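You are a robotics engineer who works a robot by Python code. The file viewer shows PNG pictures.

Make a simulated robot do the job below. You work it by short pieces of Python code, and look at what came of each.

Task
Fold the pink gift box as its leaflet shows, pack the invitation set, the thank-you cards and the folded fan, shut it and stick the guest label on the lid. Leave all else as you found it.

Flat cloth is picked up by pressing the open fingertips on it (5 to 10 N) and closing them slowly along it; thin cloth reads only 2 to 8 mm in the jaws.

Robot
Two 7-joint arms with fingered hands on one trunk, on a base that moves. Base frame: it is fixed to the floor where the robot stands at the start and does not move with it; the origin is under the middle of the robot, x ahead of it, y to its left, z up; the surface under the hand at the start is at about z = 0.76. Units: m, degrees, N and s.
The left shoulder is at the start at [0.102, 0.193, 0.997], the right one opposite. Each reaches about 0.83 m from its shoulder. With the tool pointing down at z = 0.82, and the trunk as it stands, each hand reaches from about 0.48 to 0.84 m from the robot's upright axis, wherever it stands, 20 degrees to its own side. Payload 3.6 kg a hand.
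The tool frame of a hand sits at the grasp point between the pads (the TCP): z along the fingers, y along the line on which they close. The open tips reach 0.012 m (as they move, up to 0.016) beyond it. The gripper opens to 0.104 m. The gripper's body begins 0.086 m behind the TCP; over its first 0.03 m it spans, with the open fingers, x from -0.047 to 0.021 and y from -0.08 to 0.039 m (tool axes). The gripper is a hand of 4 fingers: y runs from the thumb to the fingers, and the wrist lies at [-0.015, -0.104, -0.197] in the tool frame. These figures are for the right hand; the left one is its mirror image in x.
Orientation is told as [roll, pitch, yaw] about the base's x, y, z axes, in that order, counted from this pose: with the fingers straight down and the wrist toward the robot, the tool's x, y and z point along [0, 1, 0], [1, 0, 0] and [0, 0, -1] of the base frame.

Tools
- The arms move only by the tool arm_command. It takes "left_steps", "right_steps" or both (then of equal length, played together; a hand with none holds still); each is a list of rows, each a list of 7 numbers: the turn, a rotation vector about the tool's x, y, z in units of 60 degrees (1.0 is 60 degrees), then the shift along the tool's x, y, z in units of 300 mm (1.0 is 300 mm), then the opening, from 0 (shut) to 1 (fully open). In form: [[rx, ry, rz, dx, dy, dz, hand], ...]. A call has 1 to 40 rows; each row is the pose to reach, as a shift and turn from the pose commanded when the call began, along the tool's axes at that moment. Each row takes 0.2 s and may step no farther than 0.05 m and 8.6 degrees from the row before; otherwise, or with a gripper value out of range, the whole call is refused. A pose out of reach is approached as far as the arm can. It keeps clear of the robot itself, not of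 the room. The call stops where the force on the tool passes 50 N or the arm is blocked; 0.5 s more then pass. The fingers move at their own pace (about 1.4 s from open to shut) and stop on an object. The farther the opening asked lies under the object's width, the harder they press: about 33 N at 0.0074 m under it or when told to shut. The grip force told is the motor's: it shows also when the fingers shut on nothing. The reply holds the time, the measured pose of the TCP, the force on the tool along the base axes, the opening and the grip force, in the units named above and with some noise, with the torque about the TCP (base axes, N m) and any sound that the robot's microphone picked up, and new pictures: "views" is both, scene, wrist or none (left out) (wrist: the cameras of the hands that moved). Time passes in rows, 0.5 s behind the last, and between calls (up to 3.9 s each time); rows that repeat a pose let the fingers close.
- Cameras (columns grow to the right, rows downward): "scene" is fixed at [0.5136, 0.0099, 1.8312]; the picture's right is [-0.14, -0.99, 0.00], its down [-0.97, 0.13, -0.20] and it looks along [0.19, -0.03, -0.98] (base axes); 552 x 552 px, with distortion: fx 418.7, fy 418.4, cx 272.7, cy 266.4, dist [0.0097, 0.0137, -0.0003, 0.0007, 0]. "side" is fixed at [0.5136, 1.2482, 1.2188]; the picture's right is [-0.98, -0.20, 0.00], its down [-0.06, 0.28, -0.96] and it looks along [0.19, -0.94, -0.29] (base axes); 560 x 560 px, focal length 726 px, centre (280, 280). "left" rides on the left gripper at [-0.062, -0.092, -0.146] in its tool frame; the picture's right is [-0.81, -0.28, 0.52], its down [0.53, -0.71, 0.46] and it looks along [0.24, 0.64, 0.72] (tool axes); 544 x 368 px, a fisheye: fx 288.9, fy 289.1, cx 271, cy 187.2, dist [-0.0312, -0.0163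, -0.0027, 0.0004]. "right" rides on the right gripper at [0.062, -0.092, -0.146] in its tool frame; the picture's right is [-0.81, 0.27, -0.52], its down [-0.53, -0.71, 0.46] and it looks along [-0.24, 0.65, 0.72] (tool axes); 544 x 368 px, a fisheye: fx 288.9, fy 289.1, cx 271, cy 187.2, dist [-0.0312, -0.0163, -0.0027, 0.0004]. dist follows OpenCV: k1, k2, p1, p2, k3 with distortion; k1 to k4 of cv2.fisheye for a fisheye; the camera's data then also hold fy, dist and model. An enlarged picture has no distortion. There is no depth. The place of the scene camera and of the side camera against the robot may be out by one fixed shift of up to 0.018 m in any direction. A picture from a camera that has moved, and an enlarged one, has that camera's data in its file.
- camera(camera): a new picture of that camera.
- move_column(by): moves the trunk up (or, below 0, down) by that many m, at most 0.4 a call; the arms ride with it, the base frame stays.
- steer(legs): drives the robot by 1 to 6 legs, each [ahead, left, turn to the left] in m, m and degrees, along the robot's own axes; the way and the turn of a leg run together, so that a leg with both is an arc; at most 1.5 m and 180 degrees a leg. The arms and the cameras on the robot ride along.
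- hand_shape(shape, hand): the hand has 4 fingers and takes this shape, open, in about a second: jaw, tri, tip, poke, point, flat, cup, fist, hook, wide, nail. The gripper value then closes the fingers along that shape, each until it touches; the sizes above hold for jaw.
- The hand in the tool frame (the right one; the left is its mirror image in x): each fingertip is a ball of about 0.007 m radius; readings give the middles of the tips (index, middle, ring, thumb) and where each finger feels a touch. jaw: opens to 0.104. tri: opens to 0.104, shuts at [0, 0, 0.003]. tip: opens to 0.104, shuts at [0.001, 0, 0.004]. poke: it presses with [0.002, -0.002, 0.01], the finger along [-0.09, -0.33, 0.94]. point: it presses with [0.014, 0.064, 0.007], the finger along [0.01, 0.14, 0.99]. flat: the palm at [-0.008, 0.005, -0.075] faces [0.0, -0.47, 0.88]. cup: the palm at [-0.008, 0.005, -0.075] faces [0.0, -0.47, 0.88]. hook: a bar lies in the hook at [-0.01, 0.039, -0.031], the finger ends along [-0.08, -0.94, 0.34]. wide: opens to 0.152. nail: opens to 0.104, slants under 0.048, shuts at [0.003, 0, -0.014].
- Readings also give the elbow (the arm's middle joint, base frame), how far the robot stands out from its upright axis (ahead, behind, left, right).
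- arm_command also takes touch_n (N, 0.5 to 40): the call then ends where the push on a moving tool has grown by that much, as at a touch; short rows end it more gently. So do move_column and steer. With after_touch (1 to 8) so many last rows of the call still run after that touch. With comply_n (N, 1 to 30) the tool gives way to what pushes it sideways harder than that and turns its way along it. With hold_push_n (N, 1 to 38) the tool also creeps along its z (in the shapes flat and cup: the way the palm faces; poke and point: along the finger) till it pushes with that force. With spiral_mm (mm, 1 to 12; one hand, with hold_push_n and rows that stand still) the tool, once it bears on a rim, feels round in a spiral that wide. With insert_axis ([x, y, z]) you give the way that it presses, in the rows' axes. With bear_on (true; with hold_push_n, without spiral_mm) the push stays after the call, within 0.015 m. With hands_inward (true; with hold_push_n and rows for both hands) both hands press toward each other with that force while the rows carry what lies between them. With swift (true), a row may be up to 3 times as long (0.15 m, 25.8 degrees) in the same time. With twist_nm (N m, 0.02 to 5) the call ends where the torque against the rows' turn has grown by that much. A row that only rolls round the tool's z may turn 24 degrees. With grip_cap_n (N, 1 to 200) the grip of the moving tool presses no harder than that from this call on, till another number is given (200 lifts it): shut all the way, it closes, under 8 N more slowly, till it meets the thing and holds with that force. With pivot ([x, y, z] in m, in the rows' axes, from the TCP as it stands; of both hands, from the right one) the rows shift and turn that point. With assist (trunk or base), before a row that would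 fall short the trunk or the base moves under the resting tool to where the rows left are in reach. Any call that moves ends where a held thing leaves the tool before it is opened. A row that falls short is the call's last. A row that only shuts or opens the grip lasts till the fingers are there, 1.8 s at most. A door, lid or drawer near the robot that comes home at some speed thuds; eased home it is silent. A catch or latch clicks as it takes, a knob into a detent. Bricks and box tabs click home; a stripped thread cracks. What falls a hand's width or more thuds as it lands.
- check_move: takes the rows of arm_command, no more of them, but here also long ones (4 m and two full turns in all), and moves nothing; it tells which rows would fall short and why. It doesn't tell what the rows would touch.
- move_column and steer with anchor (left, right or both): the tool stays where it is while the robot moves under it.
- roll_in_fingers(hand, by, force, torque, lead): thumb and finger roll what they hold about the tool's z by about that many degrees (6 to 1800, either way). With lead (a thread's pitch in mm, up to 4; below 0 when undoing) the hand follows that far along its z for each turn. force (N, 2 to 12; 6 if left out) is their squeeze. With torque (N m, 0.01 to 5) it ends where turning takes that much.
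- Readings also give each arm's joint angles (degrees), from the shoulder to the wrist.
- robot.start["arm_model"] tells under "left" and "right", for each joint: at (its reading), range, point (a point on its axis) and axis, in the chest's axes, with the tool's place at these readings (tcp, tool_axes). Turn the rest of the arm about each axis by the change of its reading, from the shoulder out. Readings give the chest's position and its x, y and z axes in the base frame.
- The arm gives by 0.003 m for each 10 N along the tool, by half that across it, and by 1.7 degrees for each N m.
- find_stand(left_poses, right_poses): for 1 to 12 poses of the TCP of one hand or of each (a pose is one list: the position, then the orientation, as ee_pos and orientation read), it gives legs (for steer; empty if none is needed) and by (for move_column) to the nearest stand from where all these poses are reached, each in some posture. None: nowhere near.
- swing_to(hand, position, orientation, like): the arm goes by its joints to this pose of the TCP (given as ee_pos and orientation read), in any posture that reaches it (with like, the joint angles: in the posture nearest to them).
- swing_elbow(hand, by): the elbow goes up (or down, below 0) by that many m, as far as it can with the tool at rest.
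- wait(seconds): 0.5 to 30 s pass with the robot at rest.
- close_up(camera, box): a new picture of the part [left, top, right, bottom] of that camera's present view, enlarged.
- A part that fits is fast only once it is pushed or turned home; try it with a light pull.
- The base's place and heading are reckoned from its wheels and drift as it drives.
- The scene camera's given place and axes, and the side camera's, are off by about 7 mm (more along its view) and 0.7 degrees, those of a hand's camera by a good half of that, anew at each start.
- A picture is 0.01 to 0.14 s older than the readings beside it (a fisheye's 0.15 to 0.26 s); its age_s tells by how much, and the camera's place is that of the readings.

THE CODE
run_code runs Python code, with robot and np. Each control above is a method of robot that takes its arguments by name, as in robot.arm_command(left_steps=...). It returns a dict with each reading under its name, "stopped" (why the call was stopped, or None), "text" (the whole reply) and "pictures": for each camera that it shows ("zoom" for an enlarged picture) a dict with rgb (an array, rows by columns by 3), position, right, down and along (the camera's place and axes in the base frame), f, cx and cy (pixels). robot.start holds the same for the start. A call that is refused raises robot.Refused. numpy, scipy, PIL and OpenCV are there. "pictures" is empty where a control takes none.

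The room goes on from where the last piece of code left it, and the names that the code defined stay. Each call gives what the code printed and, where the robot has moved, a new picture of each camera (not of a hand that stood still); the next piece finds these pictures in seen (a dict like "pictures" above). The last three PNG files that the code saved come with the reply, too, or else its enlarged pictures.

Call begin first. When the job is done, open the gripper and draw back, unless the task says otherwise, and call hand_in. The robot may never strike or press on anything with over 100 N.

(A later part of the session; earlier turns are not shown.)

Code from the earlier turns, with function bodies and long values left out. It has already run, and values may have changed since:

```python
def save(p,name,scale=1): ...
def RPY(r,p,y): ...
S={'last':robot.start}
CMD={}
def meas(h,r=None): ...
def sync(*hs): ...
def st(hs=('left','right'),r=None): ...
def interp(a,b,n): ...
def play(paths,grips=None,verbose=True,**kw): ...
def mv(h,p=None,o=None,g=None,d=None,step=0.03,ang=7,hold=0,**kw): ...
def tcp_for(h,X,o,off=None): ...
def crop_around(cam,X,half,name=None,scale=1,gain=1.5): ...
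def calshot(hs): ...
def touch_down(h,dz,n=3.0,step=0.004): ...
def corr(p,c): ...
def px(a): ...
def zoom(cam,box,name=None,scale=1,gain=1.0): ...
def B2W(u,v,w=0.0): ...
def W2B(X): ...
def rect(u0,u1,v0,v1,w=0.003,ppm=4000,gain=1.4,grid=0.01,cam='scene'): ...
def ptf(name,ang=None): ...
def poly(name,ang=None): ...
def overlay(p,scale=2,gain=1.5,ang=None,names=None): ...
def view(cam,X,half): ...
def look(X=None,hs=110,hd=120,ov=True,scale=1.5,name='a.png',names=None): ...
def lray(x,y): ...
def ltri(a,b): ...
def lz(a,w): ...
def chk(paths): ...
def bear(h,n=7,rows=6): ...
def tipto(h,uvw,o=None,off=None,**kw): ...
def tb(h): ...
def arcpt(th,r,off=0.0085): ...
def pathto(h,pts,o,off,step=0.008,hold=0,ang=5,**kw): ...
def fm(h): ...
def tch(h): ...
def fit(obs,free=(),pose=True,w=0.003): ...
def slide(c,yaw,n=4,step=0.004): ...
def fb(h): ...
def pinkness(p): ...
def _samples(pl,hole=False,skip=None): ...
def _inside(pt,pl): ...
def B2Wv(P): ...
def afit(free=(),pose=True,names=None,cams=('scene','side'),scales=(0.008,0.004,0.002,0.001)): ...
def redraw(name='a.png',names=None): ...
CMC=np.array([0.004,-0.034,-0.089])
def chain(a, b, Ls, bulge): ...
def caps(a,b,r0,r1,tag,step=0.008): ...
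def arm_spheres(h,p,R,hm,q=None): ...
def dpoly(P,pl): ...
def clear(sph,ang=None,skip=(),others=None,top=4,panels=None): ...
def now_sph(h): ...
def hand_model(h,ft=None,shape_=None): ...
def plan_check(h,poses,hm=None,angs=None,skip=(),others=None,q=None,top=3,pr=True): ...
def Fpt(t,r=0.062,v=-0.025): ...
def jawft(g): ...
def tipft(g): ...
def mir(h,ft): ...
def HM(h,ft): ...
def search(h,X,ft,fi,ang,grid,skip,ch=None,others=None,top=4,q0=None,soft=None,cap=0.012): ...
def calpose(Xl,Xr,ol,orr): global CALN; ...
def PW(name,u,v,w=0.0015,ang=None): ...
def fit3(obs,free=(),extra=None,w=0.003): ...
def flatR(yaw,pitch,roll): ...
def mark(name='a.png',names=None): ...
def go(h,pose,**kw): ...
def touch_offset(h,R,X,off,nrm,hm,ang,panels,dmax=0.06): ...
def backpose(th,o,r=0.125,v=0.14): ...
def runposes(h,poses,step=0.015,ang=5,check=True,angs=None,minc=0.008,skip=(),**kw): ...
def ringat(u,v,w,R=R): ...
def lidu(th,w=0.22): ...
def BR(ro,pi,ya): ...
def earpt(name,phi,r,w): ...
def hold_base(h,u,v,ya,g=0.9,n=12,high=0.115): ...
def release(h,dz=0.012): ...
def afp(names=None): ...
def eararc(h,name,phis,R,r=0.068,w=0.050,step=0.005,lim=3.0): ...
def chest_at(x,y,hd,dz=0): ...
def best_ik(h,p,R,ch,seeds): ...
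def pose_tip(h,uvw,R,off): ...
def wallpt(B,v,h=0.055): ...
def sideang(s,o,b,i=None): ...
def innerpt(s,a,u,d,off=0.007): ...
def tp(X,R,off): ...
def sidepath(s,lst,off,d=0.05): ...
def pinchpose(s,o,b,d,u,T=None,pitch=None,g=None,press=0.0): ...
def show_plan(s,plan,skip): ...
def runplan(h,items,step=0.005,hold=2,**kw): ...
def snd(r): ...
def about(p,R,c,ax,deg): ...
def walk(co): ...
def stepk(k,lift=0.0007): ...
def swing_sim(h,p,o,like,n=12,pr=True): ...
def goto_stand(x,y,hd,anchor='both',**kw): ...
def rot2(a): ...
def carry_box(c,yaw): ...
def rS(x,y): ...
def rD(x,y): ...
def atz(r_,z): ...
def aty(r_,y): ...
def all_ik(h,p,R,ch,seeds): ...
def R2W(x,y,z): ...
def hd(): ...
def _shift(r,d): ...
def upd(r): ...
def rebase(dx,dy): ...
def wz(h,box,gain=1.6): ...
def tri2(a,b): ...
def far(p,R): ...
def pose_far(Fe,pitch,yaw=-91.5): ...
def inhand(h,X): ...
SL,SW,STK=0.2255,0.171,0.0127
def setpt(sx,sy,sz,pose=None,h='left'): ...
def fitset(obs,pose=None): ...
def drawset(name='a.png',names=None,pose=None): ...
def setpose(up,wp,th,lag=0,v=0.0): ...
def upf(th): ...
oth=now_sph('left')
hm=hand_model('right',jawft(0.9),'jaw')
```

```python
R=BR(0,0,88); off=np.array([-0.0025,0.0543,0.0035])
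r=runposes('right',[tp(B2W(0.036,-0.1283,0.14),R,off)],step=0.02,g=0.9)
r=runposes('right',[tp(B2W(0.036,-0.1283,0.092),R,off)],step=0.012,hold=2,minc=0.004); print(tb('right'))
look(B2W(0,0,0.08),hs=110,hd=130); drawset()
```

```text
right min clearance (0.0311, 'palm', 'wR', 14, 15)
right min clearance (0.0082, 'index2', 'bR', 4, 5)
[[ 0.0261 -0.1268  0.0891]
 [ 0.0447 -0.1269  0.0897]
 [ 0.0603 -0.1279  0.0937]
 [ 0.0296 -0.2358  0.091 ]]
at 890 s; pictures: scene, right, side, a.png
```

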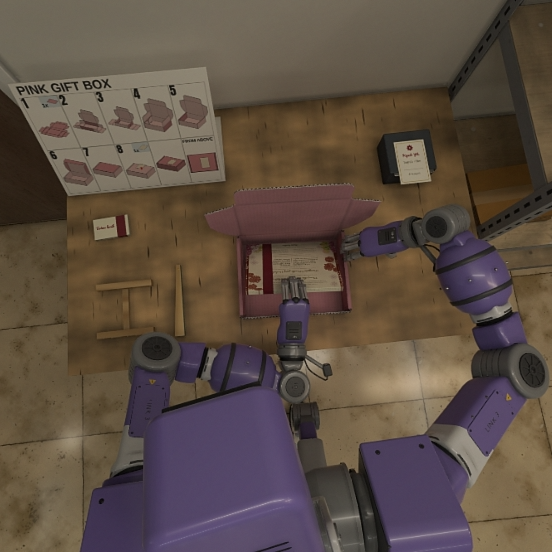

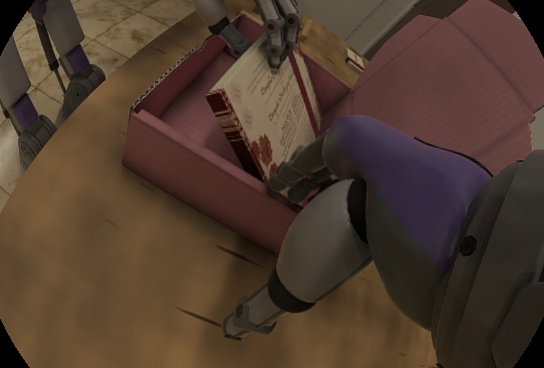

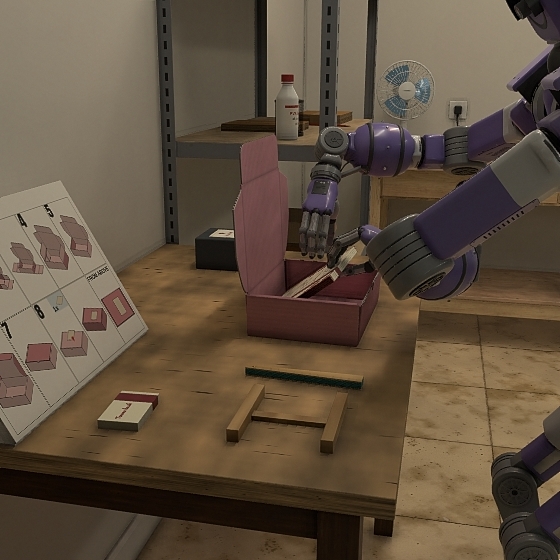

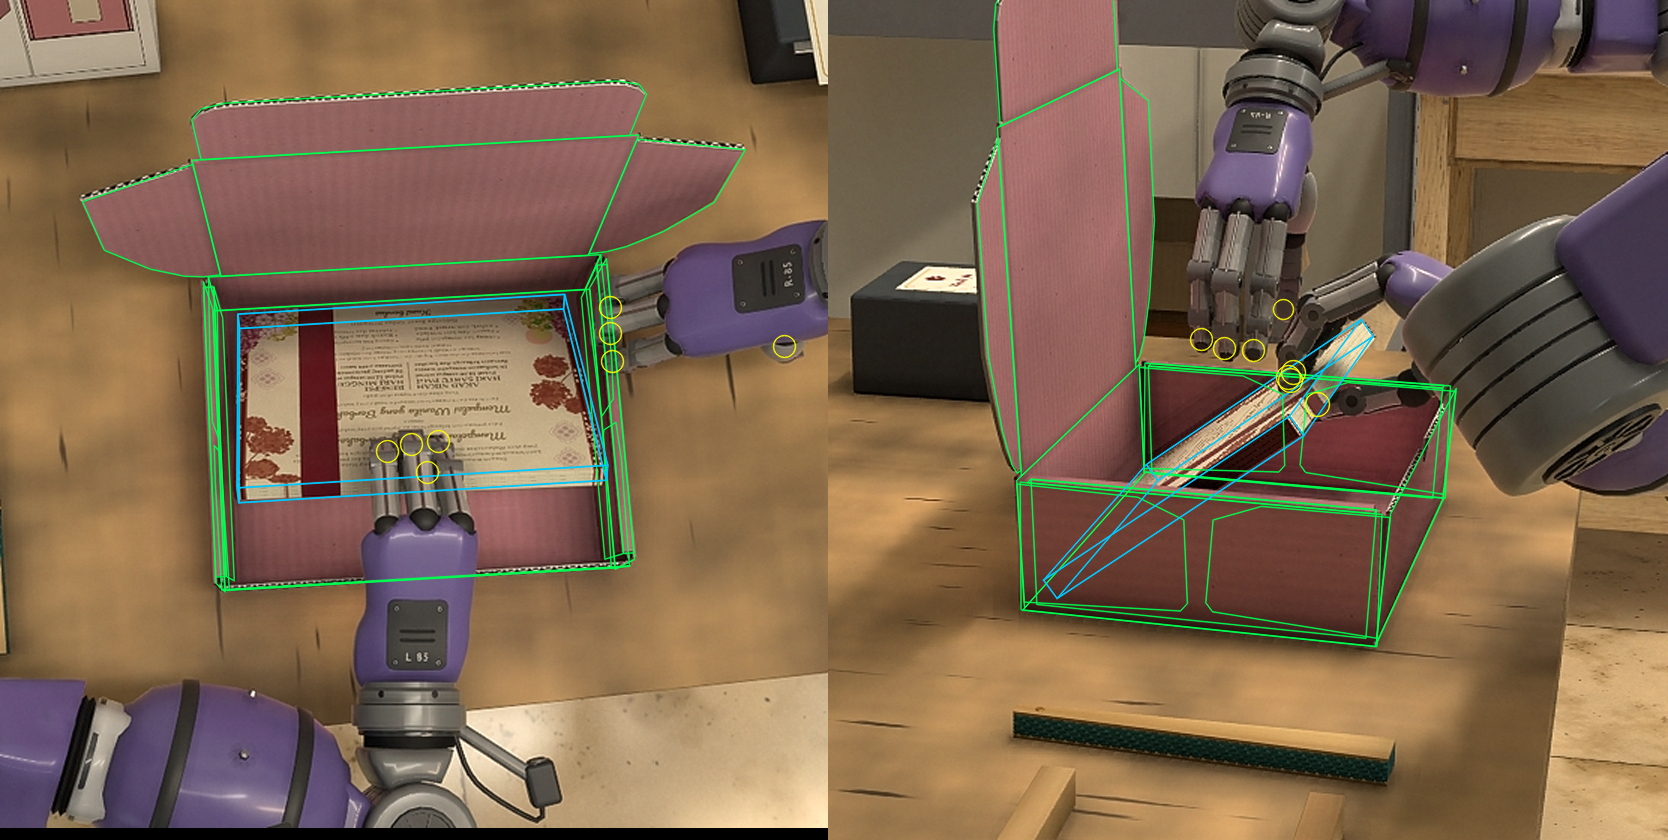

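```python
mv('right',d=[0,-0.0012,0],hold=1,verbose=False)
r=touch_down('right',0.012,2.5,step=0.002); print(r['stopped'])
r=bear('right',8,6); print(tb('right'))
def rep():
    print('F',fb('left'),'M',S['last']['left_moment'],'R',fb('right'),[W2B(setpt(*k)).round(4) for k in ((1,-1,1),(-1,-1,1))])
for up,th in ((0.0835,53),(0.0855,54),(0.087,55)):
    r=runposes('left',[setpose(up,0.0035,th,v=0.0005)],step=0.001,ang=1.,hold=3); rep()
look(B2W(0,0,0.08),hs=110,hd=130); drawset()
```

```text
stopped in row 5 (right hand): the force on the tool changed by as much as was asked; the commanded pose now lies on the row's line, as far along as the tool got
right p [ 0.7057 -0.2364  0.8473] o [-0.2, -1.0, 83.7] F [-0.5, -1.2, 10.1] M [0.57, -0.13, 0.04] w 0.0942 gf 0.0 q [73.5, 57.7, -44.3, 82.8, 102.8, -77.9, -71.2]
   >> left_touch: [[-0.0059, 0.0062, 0.0039], [0.0114, 0.0047, 0.0051], [0.0269, 0.0038, -0.0001], [0.0008, -0.0063, 0.0031]]
   >> right_touch: [-, [-0.0075, 0.0559, 0.0117], -, -]
   >> right joints allow a turn about the tool's z of: [210.0, -120.0]
[[ 0.0291 -0.1283  0.0849]
 [ 0.0477 -0.1285  0.0856]
 [ 0.0632 -0.1297  0.0896]
 [ 0.0316 -0.2372  0.0845]]
left min clearance (0.0169, 'thumb0', 'F', 1, 2)
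F [-0.7 -0.1 -0.8] M [0.0, -0.02, -0.03] R [-0.8 -0.9  8.5] [array([0.0831, 0.1142, 0.0037]), array([ 0.0842, -0.1113,  0.0037])]
left min clearance (0.0141, 'thumb0', 'F', 2, 3)
F [-0.5 -0.2 -0.8] M [0.05, 0.0, -0.03] R [-0.6 -0.1  7.8] [array([0.0843, 0.1138, 0.0025]), array([ 0.0852, -0.1117,  0.0022])]
left min clearance (0.0112, 'thumb0', 'F', 2, 3)
F [-0.6  0.  -0.3] M [0.05, -0.01, 0.02] R [-0.5 -0.3  7.6] [array([0.0867, 0.1126, 0.0036]), array([ 0.0867, -0.1129,  0.0036])]
at 897 s; pictures: scene, right, left, side, a.png
```

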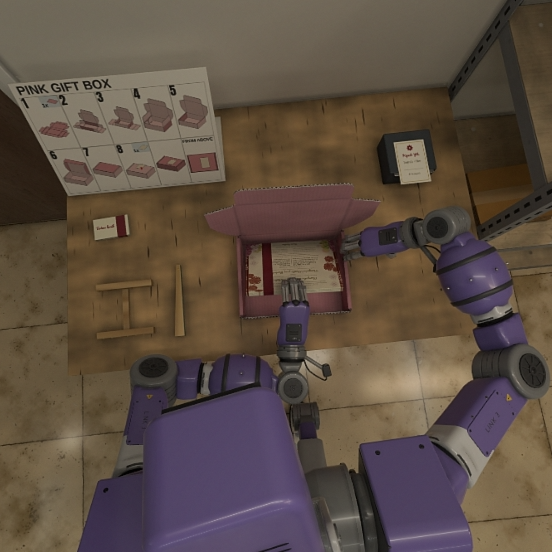

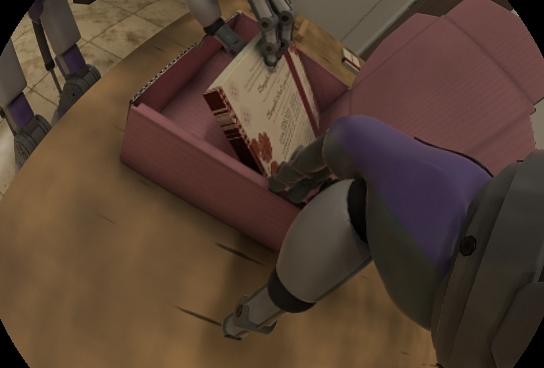

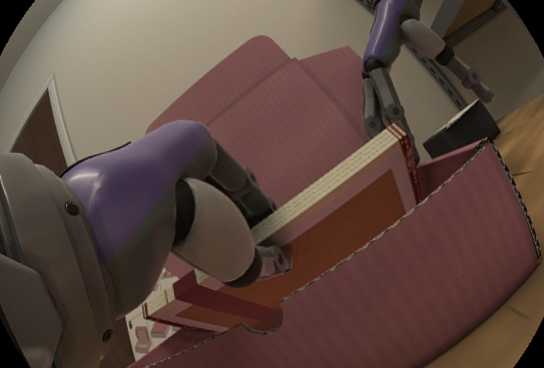

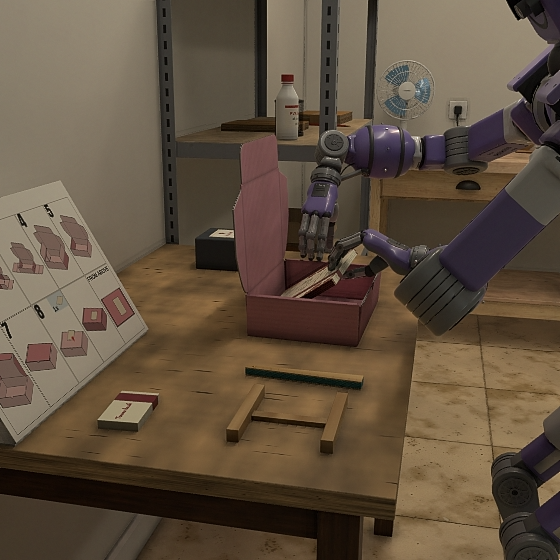

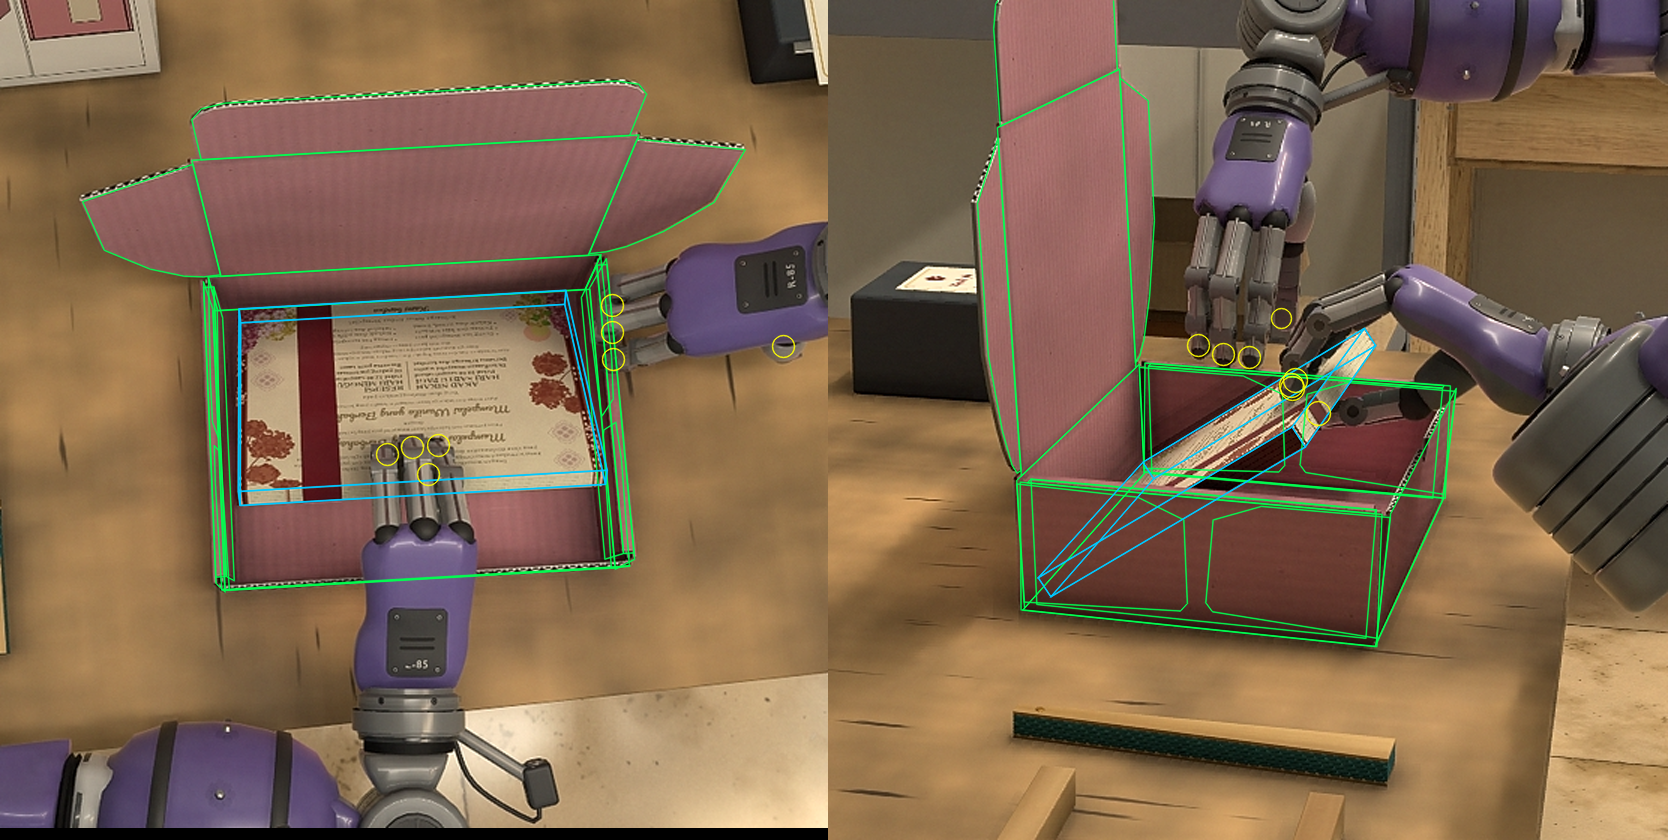

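```python
def thumbJ(g):
    ft=jawft(g); return np.array(chain(CMC,ft[3],(0.041,0.036,0.019),np.array([0,-1,0.4])))
for g in (0.08,0.3,0.5,0.7,0.85,1.0):
    J=thumbJ(g); d=J[3]-J[2]; d2=J[2]-J[1]; print(g,J[:,1:].round(4).tolist(),'distal slope',np.degrees(np.arctan2(d[1],d[2])).round(0),'prox',np.degrees(np.arctan2(d2[1],d2[2])).round(0))
def mirft(g):
    f=jawft(g).copy(); f[:,0]*=-1; return f
def edge(al):
    a=np.radians(al); up=0.0955-STK*np.sin(a); return up-SW*np.cos(a),0.003+SW*np.sin(a),up
def ladder(al,pi,g,s):
    J=thumbJ(g); d=(J[3]-J[2]); d/=np.linalg.norm(d); n=np.array([0,d[2],-d[1]])
    C=J[3]-d*s+n*np.interp(s,[0,0.019],[0.007,0.0085]); C[0]*=-1
    ue,we,_=edge(al); return tp(B2W(ue,-0.002,we),BR(0,pi,0),C)
def ladclear(al,pi,g,s):
    p,R=ladder(al,pi,g,s); hm=hand_model('left',mirft(g),'jaw'); P,r,tg=arm_spheres('left',p,R,hm)
    c=clear((P,r,tg),panels=['F','base'],top=1)[0]
    a=np.radians(al); ue,we,up=edge(al); B=np.array([W2B(x) for x in P]); h=(B[:,0]-up)*np.sin(a)+(B[:,2]-0.003)*np.cos(a)-STK-r
    m=np.array([t.startswith(('index','middle','ring')) for t in tg])
    return c[0],round(float(h[m].min()),4),c[1:]
for al in (30,25,20,16,13,10):
    best=sorted([(min(ladclear(al,pi,g,0.018)[:2]),pi,g) for pi in range(-45,11,5) for g in (0.3,0.5,0.7,0.85,1.0)],reverse=True)[:3]
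    print(al,np.round(edge(al),4),[(b,ladclear(al,b[1],b[2],0.018)) for b in best])
st('left')
```

```text
0.08 [[-0.034, -0.089], [-0.0334, -0.048], [-0.022, -0.0139], [-0.0117, 0.002]] distal slope 33.0 prox 19.0
0.3 [[-0.034, -0.089], [-0.042, -0.0488], [-0.0335, -0.0139], [-0.0231, 0.002]] distal slope 33.0 prox 14.0
0.5 [[-0.034, -0.089], [-0.0474, -0.0503], [-0.0427, -0.0146], [-0.0335, 0.002]] distal slope 29.0 prox 8.0
0.7 [[-0.034, -0.089], [-0.051, -0.0517], [-0.0506, -0.0158], [-0.0439, 0.002]] distal slope 21.0 prox 1.0
0.85 [[-0.034, -0.089], [-0.0524, -0.0524], [-0.0556, -0.0166], [-0.0517, 0.002]] distal slope 12.0 prox -5.0
1.0 [[-0.034, -0.089], [-0.052, -0.0522], [-0.0593, -0.017], [-0.0595, 0.002]] distal slope -0.0 prox -12.0
30 [-0.0589  0.0885  0.0892] [((0.0272, -10, 1.0), (0.0272, 0.036, ('thumb1', 'F'))), ((0.027, -15, 1.0), (0.027, 0.0443, ('thumb1', 'F'))), ((0.0269, -10, 0.85), (0.0269, 0.0275, ('thumb1', 'F')))]
25 [-0.0648  0.0753  0.0901] [((0.0187, -10, 1.0), (0.0187, 0.0273, ('thumb1', 'F'))), ((0.0187, -15, 1.0), (0.0187, 0.036, ('thumb1', 'F'))), ((0.0186, -10, 0.85), (0.0186, 0.0196, ('thumb1', 'F')))]
20 [-0.0695  0.0615  0.0912] [((0.013, -10, 1.0), (0.013, 0.0183, ('thumb1', 'F'))), ((0.0122, -15, 1.0), (0.0122, 0.0273, ('thumb1', 'F'))), ((0.0113, -10, 0.85), (0.0117, 0.0113, ('thumb1', 'F')))]
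16 [-0.0724  0.0501  0.092 ] [((0.0094, -10, 1.0), (0.0094, 0.0108, ('thumb1', 'F'))), ((0.0079, -15, 1.0), (0.0079, 0.0201, ('thumb1', 'F'))), ((0.0053, -20, 1.0), (0.0053, 0.0291, ('thumb0', 'F')))]
13 [-0.074   0.0415  0.0926] [((0.0051, -10, 1.0), (0.0072, 0.0051, ('thumb1', 'F'))), ((0.0042, -15, 1.0), (0.0042, 0.0146, ('thumb0', 'F'))), ((0.0012, -20, 1.0), (0.0012, 0.0238, ('thumb0', 'F')))]
10 [-0.0751  0.0327  0.0933] [((0.0025, -15, 1.0), (0.0025, 0.0089, ('thumb0', 'F'))), ((-0.0006, -10, 1.0), (0.0036, -0.0006, ('thumb2', 'base'))), ((-0.0006, -20, 1.0), (-0.0006, 0.0183, ('thumb0', 'F')))]
left p [ 0.6513 -0.0558  0.8573] o [7.1, -56.0, -13.2] F [-1.3, -0.5, -1.6] M [0.05, -0.01, 0.02] w 0.0042 gf 11.7 q [70.8, 10.5, -102.7, 105.8, -54.2, -95.0, 89.8]
   >> left_touch: [[-0.0058, 0.0053, 0.0034], [0.0114, 0.0046, 0.0045], [0.0269, 0.0031, -0.0003], [0.0013, -0.0068, 0.003]]
   >> right_touch: [-, [-0.0082, 0.0557, 0.011], -, -]
   >> left joints allow a turn about the tool's z of: [150.0, -100.0]
at 897 s; pictures: none, as the robot has not moved
```

```python
sync('left'); p0,R_=meas('left'); ftm=np.array(S['last']['left_fingertips'])[3]; TH=p0+R_@ftm; print(ftm,W2B(TH))
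def thy(g): return np.array([0.0003,-(0.0075+0.052*g),np.interp(g,[0.08,0.3,1],[0.0045,0.003,0.002])])
gs=np.arange(0.13,0.81,0.045)
P=[tp(TH,R_,thy(g)) for g in gs]
r=play({'left':P+[P[-1]]*2},{'left':[float(g) for g in gs]+[float(gs[-1])]*2}); print(tb('left'),fb('left'))
look(B2W(0,0,0.08),hs=110,hd=110); mark()
```

```text
[-0.0002 -0.012   0.0023] [-0.0385 -0.0051  0.0869]
left p [ 0.6721 -0.0594  0.8877] o [7.0, -56.0, -13.1] F [-1.9, -0.4, -0.2] M [0.04, 0.03, 0.04] w 0.0867 gf 0.0 q [73.4, 10.4, -98.6, 108.2, -50.7, -93.4, 86.0]
   >> left_touch: [-, -, -, [-0.0006, -0.0416, -0.0148]]
   >> right_touch: [-, [-0.0083, 0.0557, 0.0121], -, -]
   >> left joints allow a turn about the tool's z of: [150.0, -90.0]
[[ 0.0179 -0.0185  0.1662]
 [ 0.0175 -0.0018  0.1673]
 [ 0.0157  0.016   0.1706]
 [-0.0384 -0.0035  0.0842]] [-1.2 -0.3 -0.4]
at 901 s; pictures: scene, left, side, a.png
```

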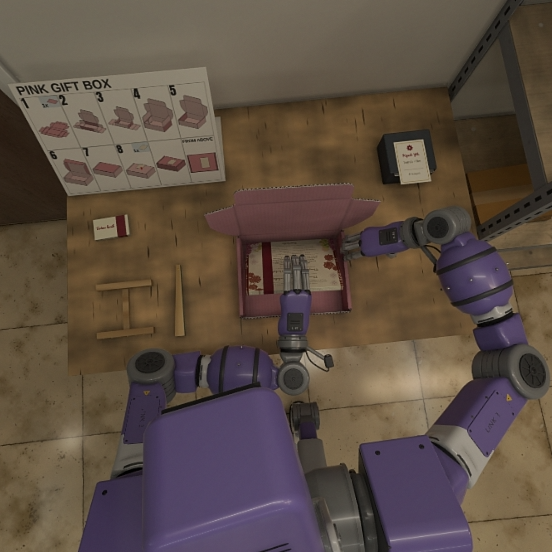

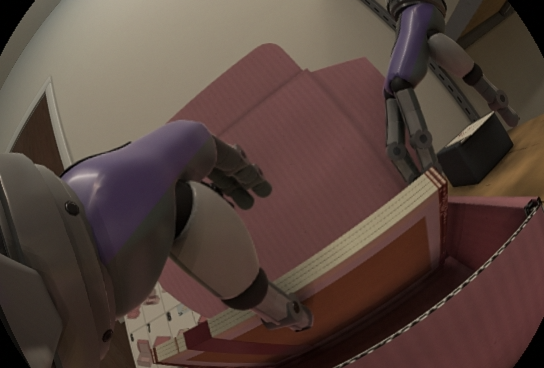

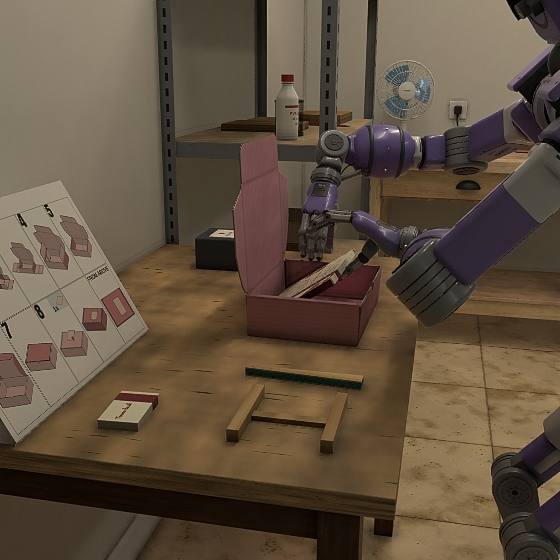

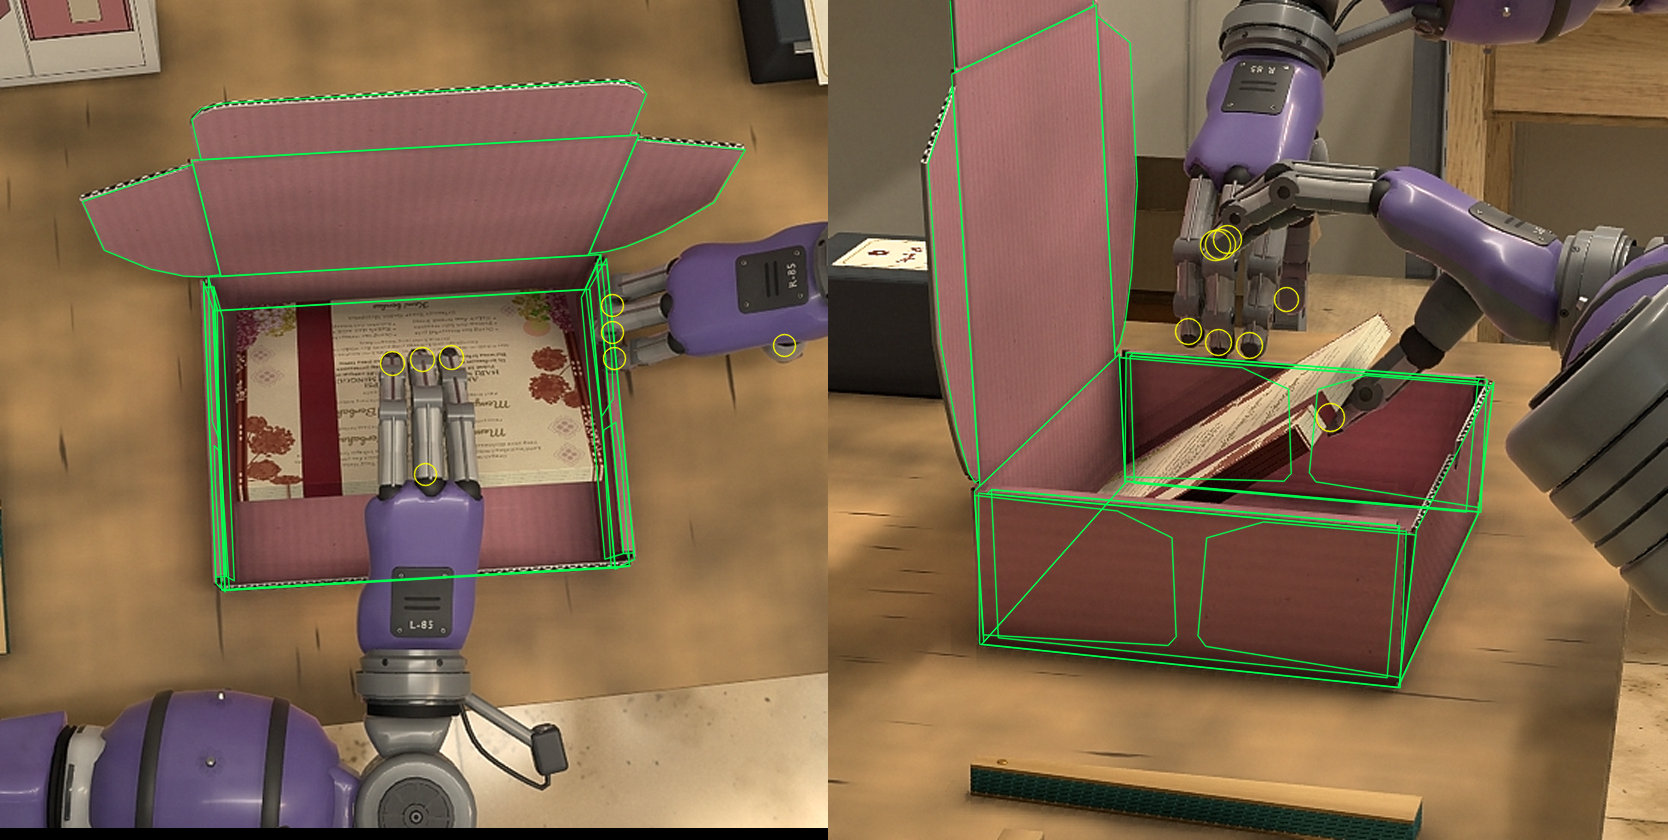

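```python
Cc=np.array([0,-0.0416,-0.018]); p0,R_=meas('left'); E0=W2B(p0+R_@Cc); print(E0, edge(35), edge(34))
al0=np.degrees(np.arcsin((E0[2]-0.003)/SW)); du0=E0[0]-edge(al0)[0]; print(al0,du0)
Rend=BR(0,-18,0)
def lad(al,R,du=0,C=Cc): ue,we,_=edge(al); return tp(B2W(ue+du,E0[1],we),R,C)
Rs=[x[1] for x in interp((p0,R_),(p0,Rend),12)]
sync('left')
for part in (range(0,6),range(6,12)):
    P=[lad(al0+(26-al0)*(i+1)/12,Rs[i],du0) for i in part]
    r=runposes('left',P,step=0.004,ang=2,hold=3,minc=0.004); print(fb('left'),fb('right'),tch('left'))
st('left'); look(B2W(0,0,0.06),hs=110,hd=110); mark()
```

```text
[-0.0507 -0.0042  0.104 ] (np.float64(-0.051859420315075885), np.float64(0.10108157061602889), np.float64(0.08821557925834171)) (np.float64(-0.05336717478099061), np.float64(0.09862198649349774), np.float64(0.08839825012592152))
36.20370114966107 -0.0007187642243715042
left min clearance (0.0235, 'thumb1', 'F', 11, 12)
[-0.4 -0.4 -1.2] [-0.4 -0.7  8. ] [None, None, None, [0.0002, -0.0438, -0.0131]]
left min clearance (0.0148, 'thumb1', 'F', 11, 12)
[-1.2  0.  -0.8] [-0.2 -0.6  8.5] [None, None, None, [0.0009, -0.0438, -0.0084]]
left p [ 0.665  -0.0539  0.8332] o [0.0, -18.3, -4.1] F [-1.2, 1.3, -0.5] M [-0.02, 0.0, -0.04] w 0.0864 gf 0.1 q [71.3, 7.9, -80.1, 109.4, -10.5, -95.6, 75.5]
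   >> left_touch: [-, -, -, [0.0009, -0.0438, -0.0084]]
   >> right_touch: [-, [-0.0076, 0.0559, 0.0121], -, -]
   >> left joints allow a turn about the tool's z of: [260.0, -60.0]
at 908 s; pictures: scene, left, side, a.png
```

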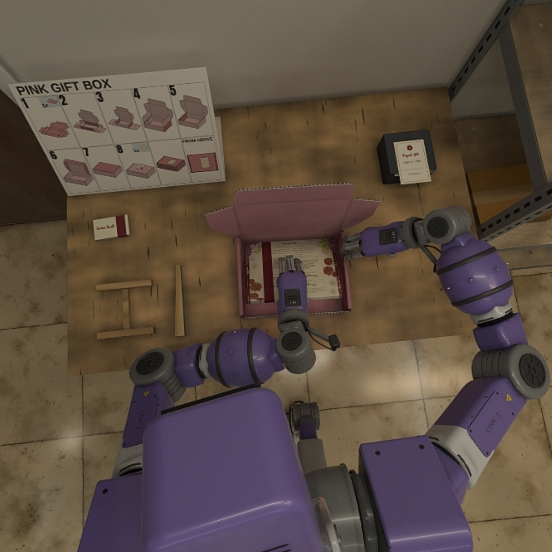

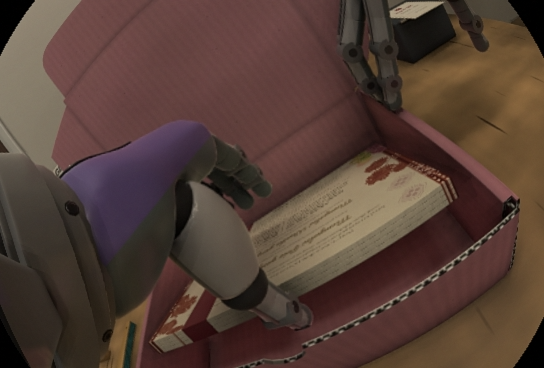

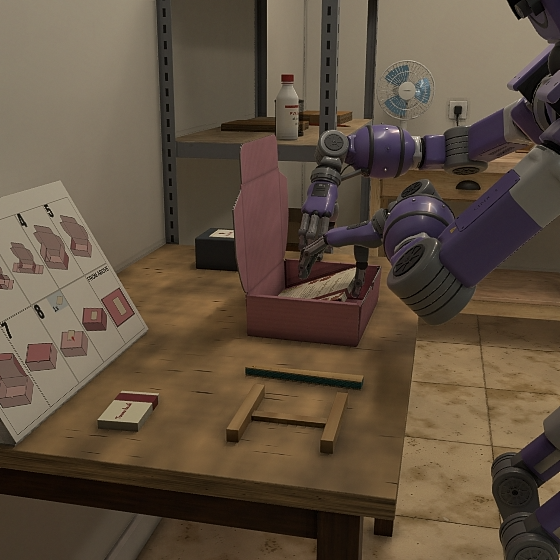

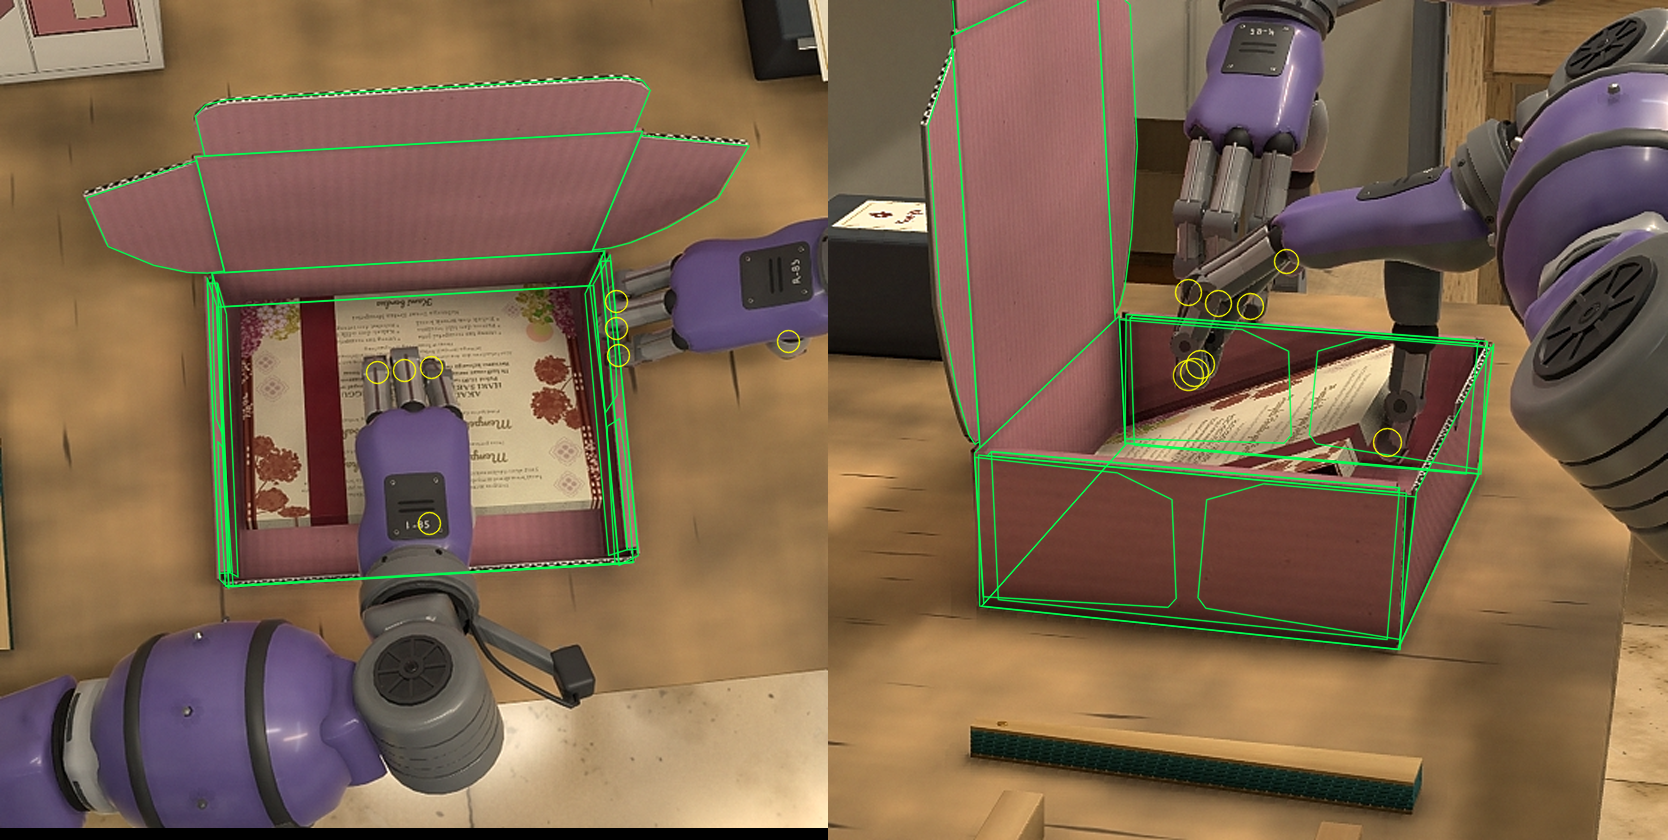

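```python
sync('left'); p0,R_=meas('left'); Cc=np.array([0.0009,-0.0436,-0.0084]); E1=W2B(p0+R_@Cc); al1=np.degrees(np.arcsin((E1[2]-0.003)/SW)); du1=E1[0]-edge(al1)[0]; print(E1,al1,du1)
E0=E1
for al,pi,du in ((20,-17,0.0005),(17,-15.5,0.001),(14,-14,0.001)):
    r=runposes('left',[lad(al,BR(0,pi,0),du1+du,Cc)],step=0.002,ang=1,hold=3,minc=-0.002); print(al,fb('left'),fb('right'),tch('left'))
    if tch('left') is None or tch('left')[3] is None: break
print(tb('left')); look(B2W(0,0,0.06),hs=110,hd=110); mark()
```

```text
[-0.0643 -0.0021  0.0683] 22.444245695456058 0.0031343550835392225
left min clearance (0.0112, 'thumb1', 'F', 3, 4)
20 [-1.6  0.1 -1.1] [-0.1 -0.6  7.7] [None, None, None, [-0.0003, -0.0451, -0.0091]]
left min clearance (0.0083, 'thumb1', 'F', 4, 5)
17 [-1.7  0.8 -0.8] [ 0.2 -0.1  7.9] [None, None, None, [0.0, -0.0443, -0.0082]]
left min clearance (0.0053, 'thumb1', 'F', 4, 5)
14 [-2.2 -0.2 -1. ] [-0.5 -0.3  8.3] [None, None, None, [-0.0015, -0.0441, -0.0071]]
[[ 0.0246 -0.0089  0.0546]
 [ 0.0236  0.0078  0.0555]
 [ 0.0228  0.0256  0.059 ]
 [-0.0732 -0.003   0.0318]]
at 914 s; pictures: scene, left, side, a.png
```

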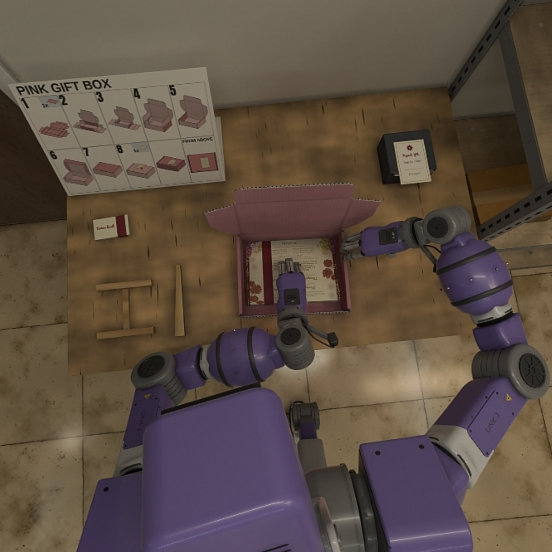

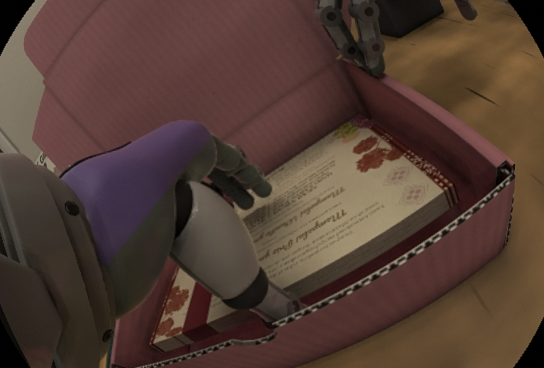

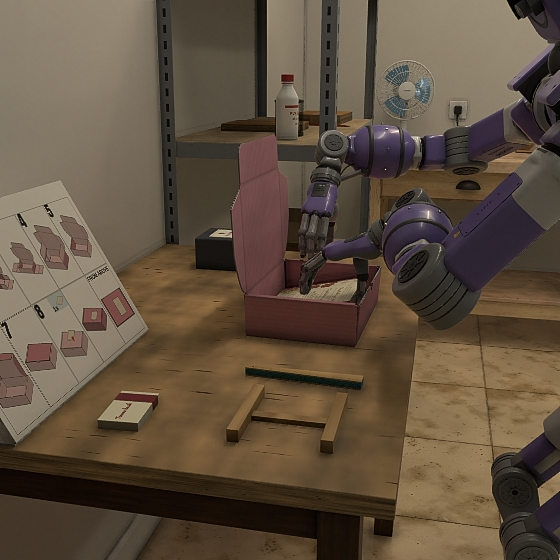

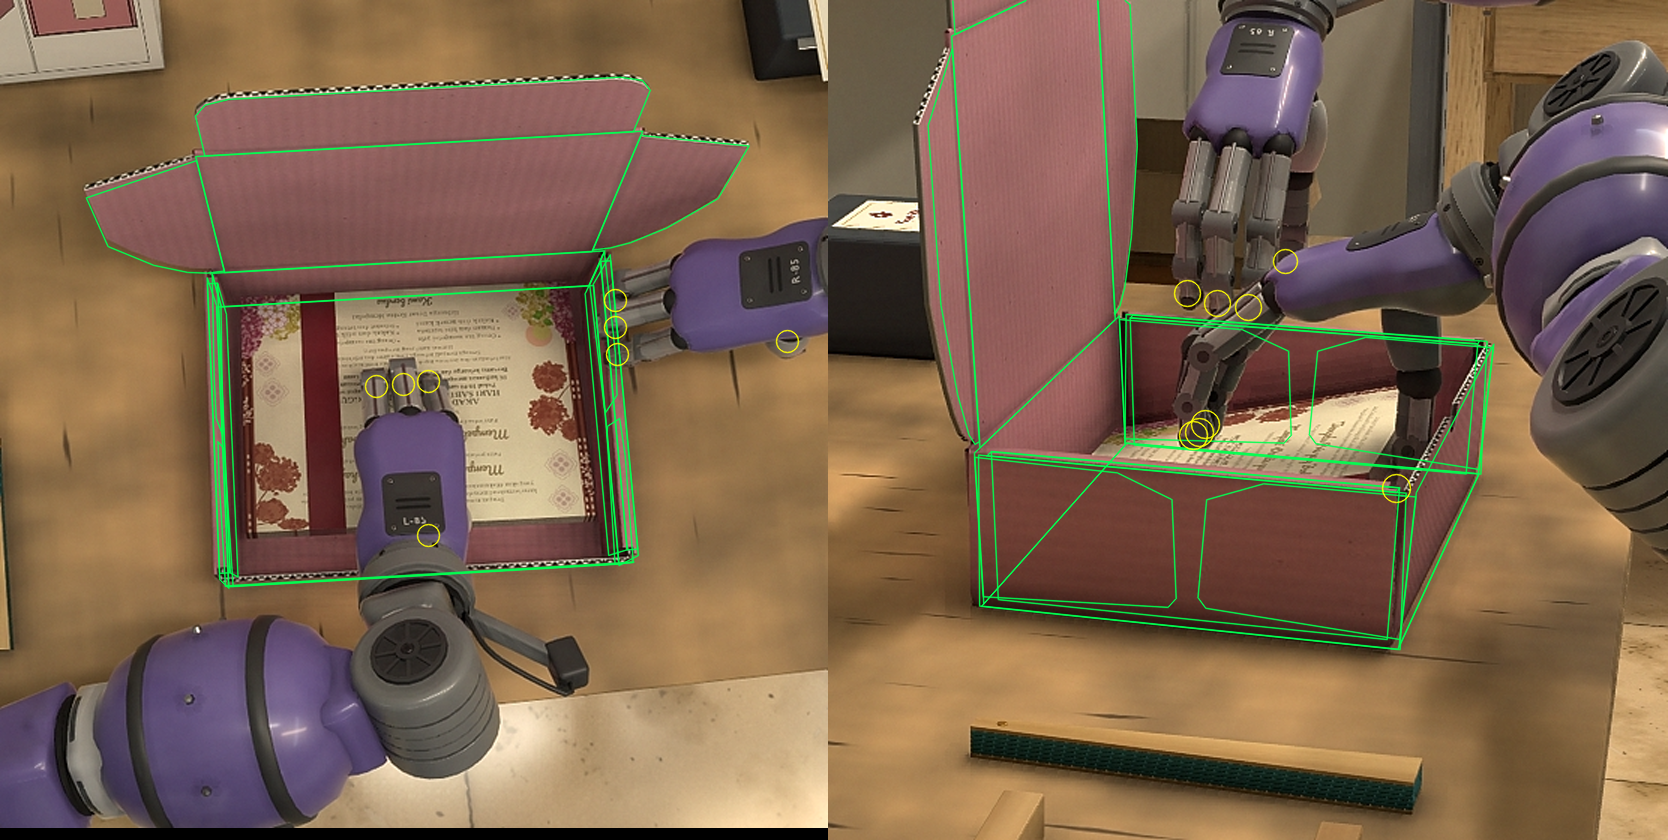

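```python
for al,pi,du in ((11,-13,0.0005),(8,-12.5,0.0005)):
    r=runposes('left',[lad(al,BR(0,pi,0),du1+du,Cc)],step=0.002,ang=1,hold=3,minc=-0.002); print(al,fb('left'),fb('right'),tch('left'),snd(r))
print(tb('left'))
for i in range(3):
    r=runposes('left',[(CMD['left'][0]+(B2W(-0.002,0,0.001)-B2W(0,0,0)),CMD['left'][1])],step=0.001,hold=3,minc=-0.004); print(fb('left'),tch('left'),snd(r),tb('left')[3])
    if tch('left') is None or tch('left')[3] is None: break
look(B2W(0,0,0.06),hs=110,hd=110); mark()
```

```text
left min clearance (0.0014, 'thumb0', 'F', 4, 5)
11 [-1.8  0.3 -0.8] [-0.6 -0.   8.6] [None, None, None, [-0.0003, -0.0436, -0.0061]] []
left min clearance (0.0003, 'thumb0', 'F', 4, 5)
8 [-1.5  0.3 -1.1] [-0.1  0.1  8.7] [None, None, None, [0.0004, -0.0442, -0.0036]] []
[[ 0.022  -0.0105  0.0338]
 [ 0.021   0.0062  0.0346]
 [ 0.0204  0.024   0.038 ]
 [-0.0752 -0.0046  0.0153]]
left min clearance (-0.0032, 'thumb0', 'F', 2, 3)
[-0.5 -0.1 -0.6] [None, None, None, [-0.0003, -0.0434, 0.0049]] [] [-0.0787 -0.0057  0.0161]
left min clearance (-0.0065, 'thumb0', 'F', 2, 3)
Traceback (most recent call last):
  File "code183", line 5, in <module>
    r=runposes('left',[(CMD['left'][0]+(B2W(-0.002,0,0.001)-B2W(0,0,0)),CMD['left'][1])],step=0.001,hold=3,minc=-0.004); print(fb('left'),tch('left'),snd(r),tb('left')[3])
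  File "code63", line 15, in runposes
    if worst[0]<minc: raise RuntimeError('too close')
                      ^^^^^^^^^^^^^^^^^^^^^^^^^^^^^^^
RuntimeError: too close
at 919 s; pictures: scene, left, side
```

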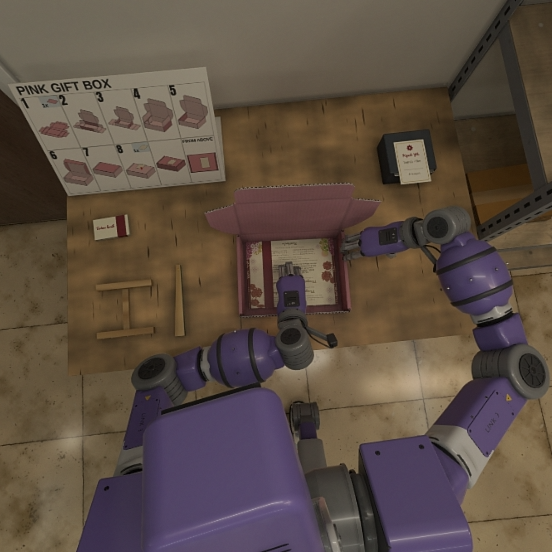

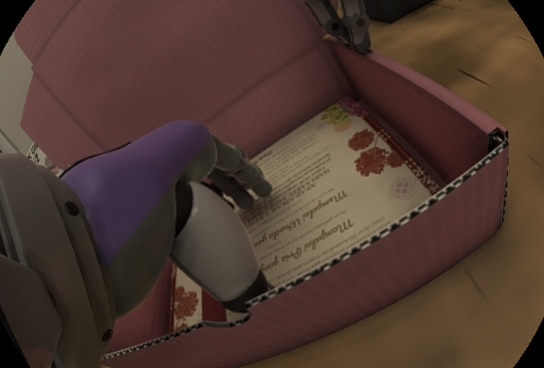

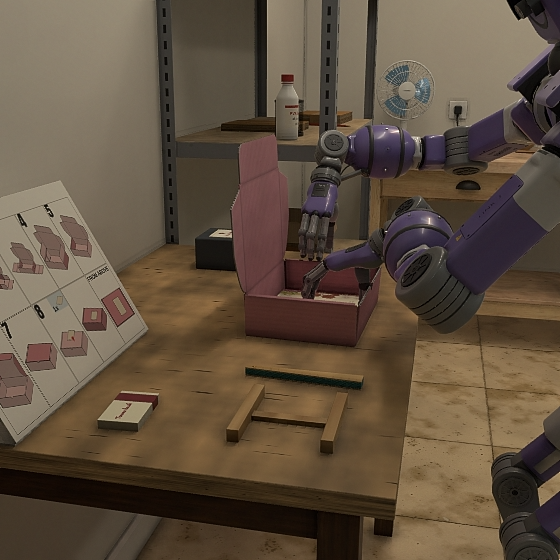

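```python
T=np.array(S['last']['left_fingertips'])[3]
r=runposes('left',[tp(B2W(-0.0815,-0.005,0.018),BR(0,-8,0),T)],step=0.001,ang=1.5,hold=3,minc=-0.006); print(fb('left'),tch('left'),snd(r),tb('left'))
r=runposes('left',[tp(B2W(-0.0815,-0.005,0.028),BR(0,-6,0),T),tp(B2W(-0.07,-0.005,0.06),BR(0,-4,0),T),tp(B2W(-0.06,0.0,0.13),BR(0,0,0),T)],step=0.006,ang=2,hold=1,minc=-0.006); print(fb('left'),snd(r))
r=runposes('left',[(np.array([0.66,0.25,0.90]),RPY(0,0,0))],step=0.025,g=0.5)
release('right'); r=runposes('right',[(B2W(0.0,-0.27,0.14),BR(0,0,75))],step=0.015,minc=0.002)
look(B2W(0,0,0.06),hs=100,hd=110); mark(names=[])
```

```text
left min clearance (-0.0042, 'thumb0', 'F', 0, 3)
[-0.  -0.1  0.1] None [] [[ 0.0182 -0.0093  0.0291]
 [ 0.0172  0.0074  0.03  ]
 [ 0.0168  0.0252  0.0335]
 [-0.0802 -0.0035  0.0179]]
left min clearance (-0.0013, 'thumb0', 'F', 0, 20)
[-0.4 -0.4  0.7] []
left min clearance (0.0474, 'index2', 'bL', 5, 13)
right min clearance (0.0161, 'index2', 'bR', 0, 7)
at 931 s; pictures: scene, right, left, side, a.png
```

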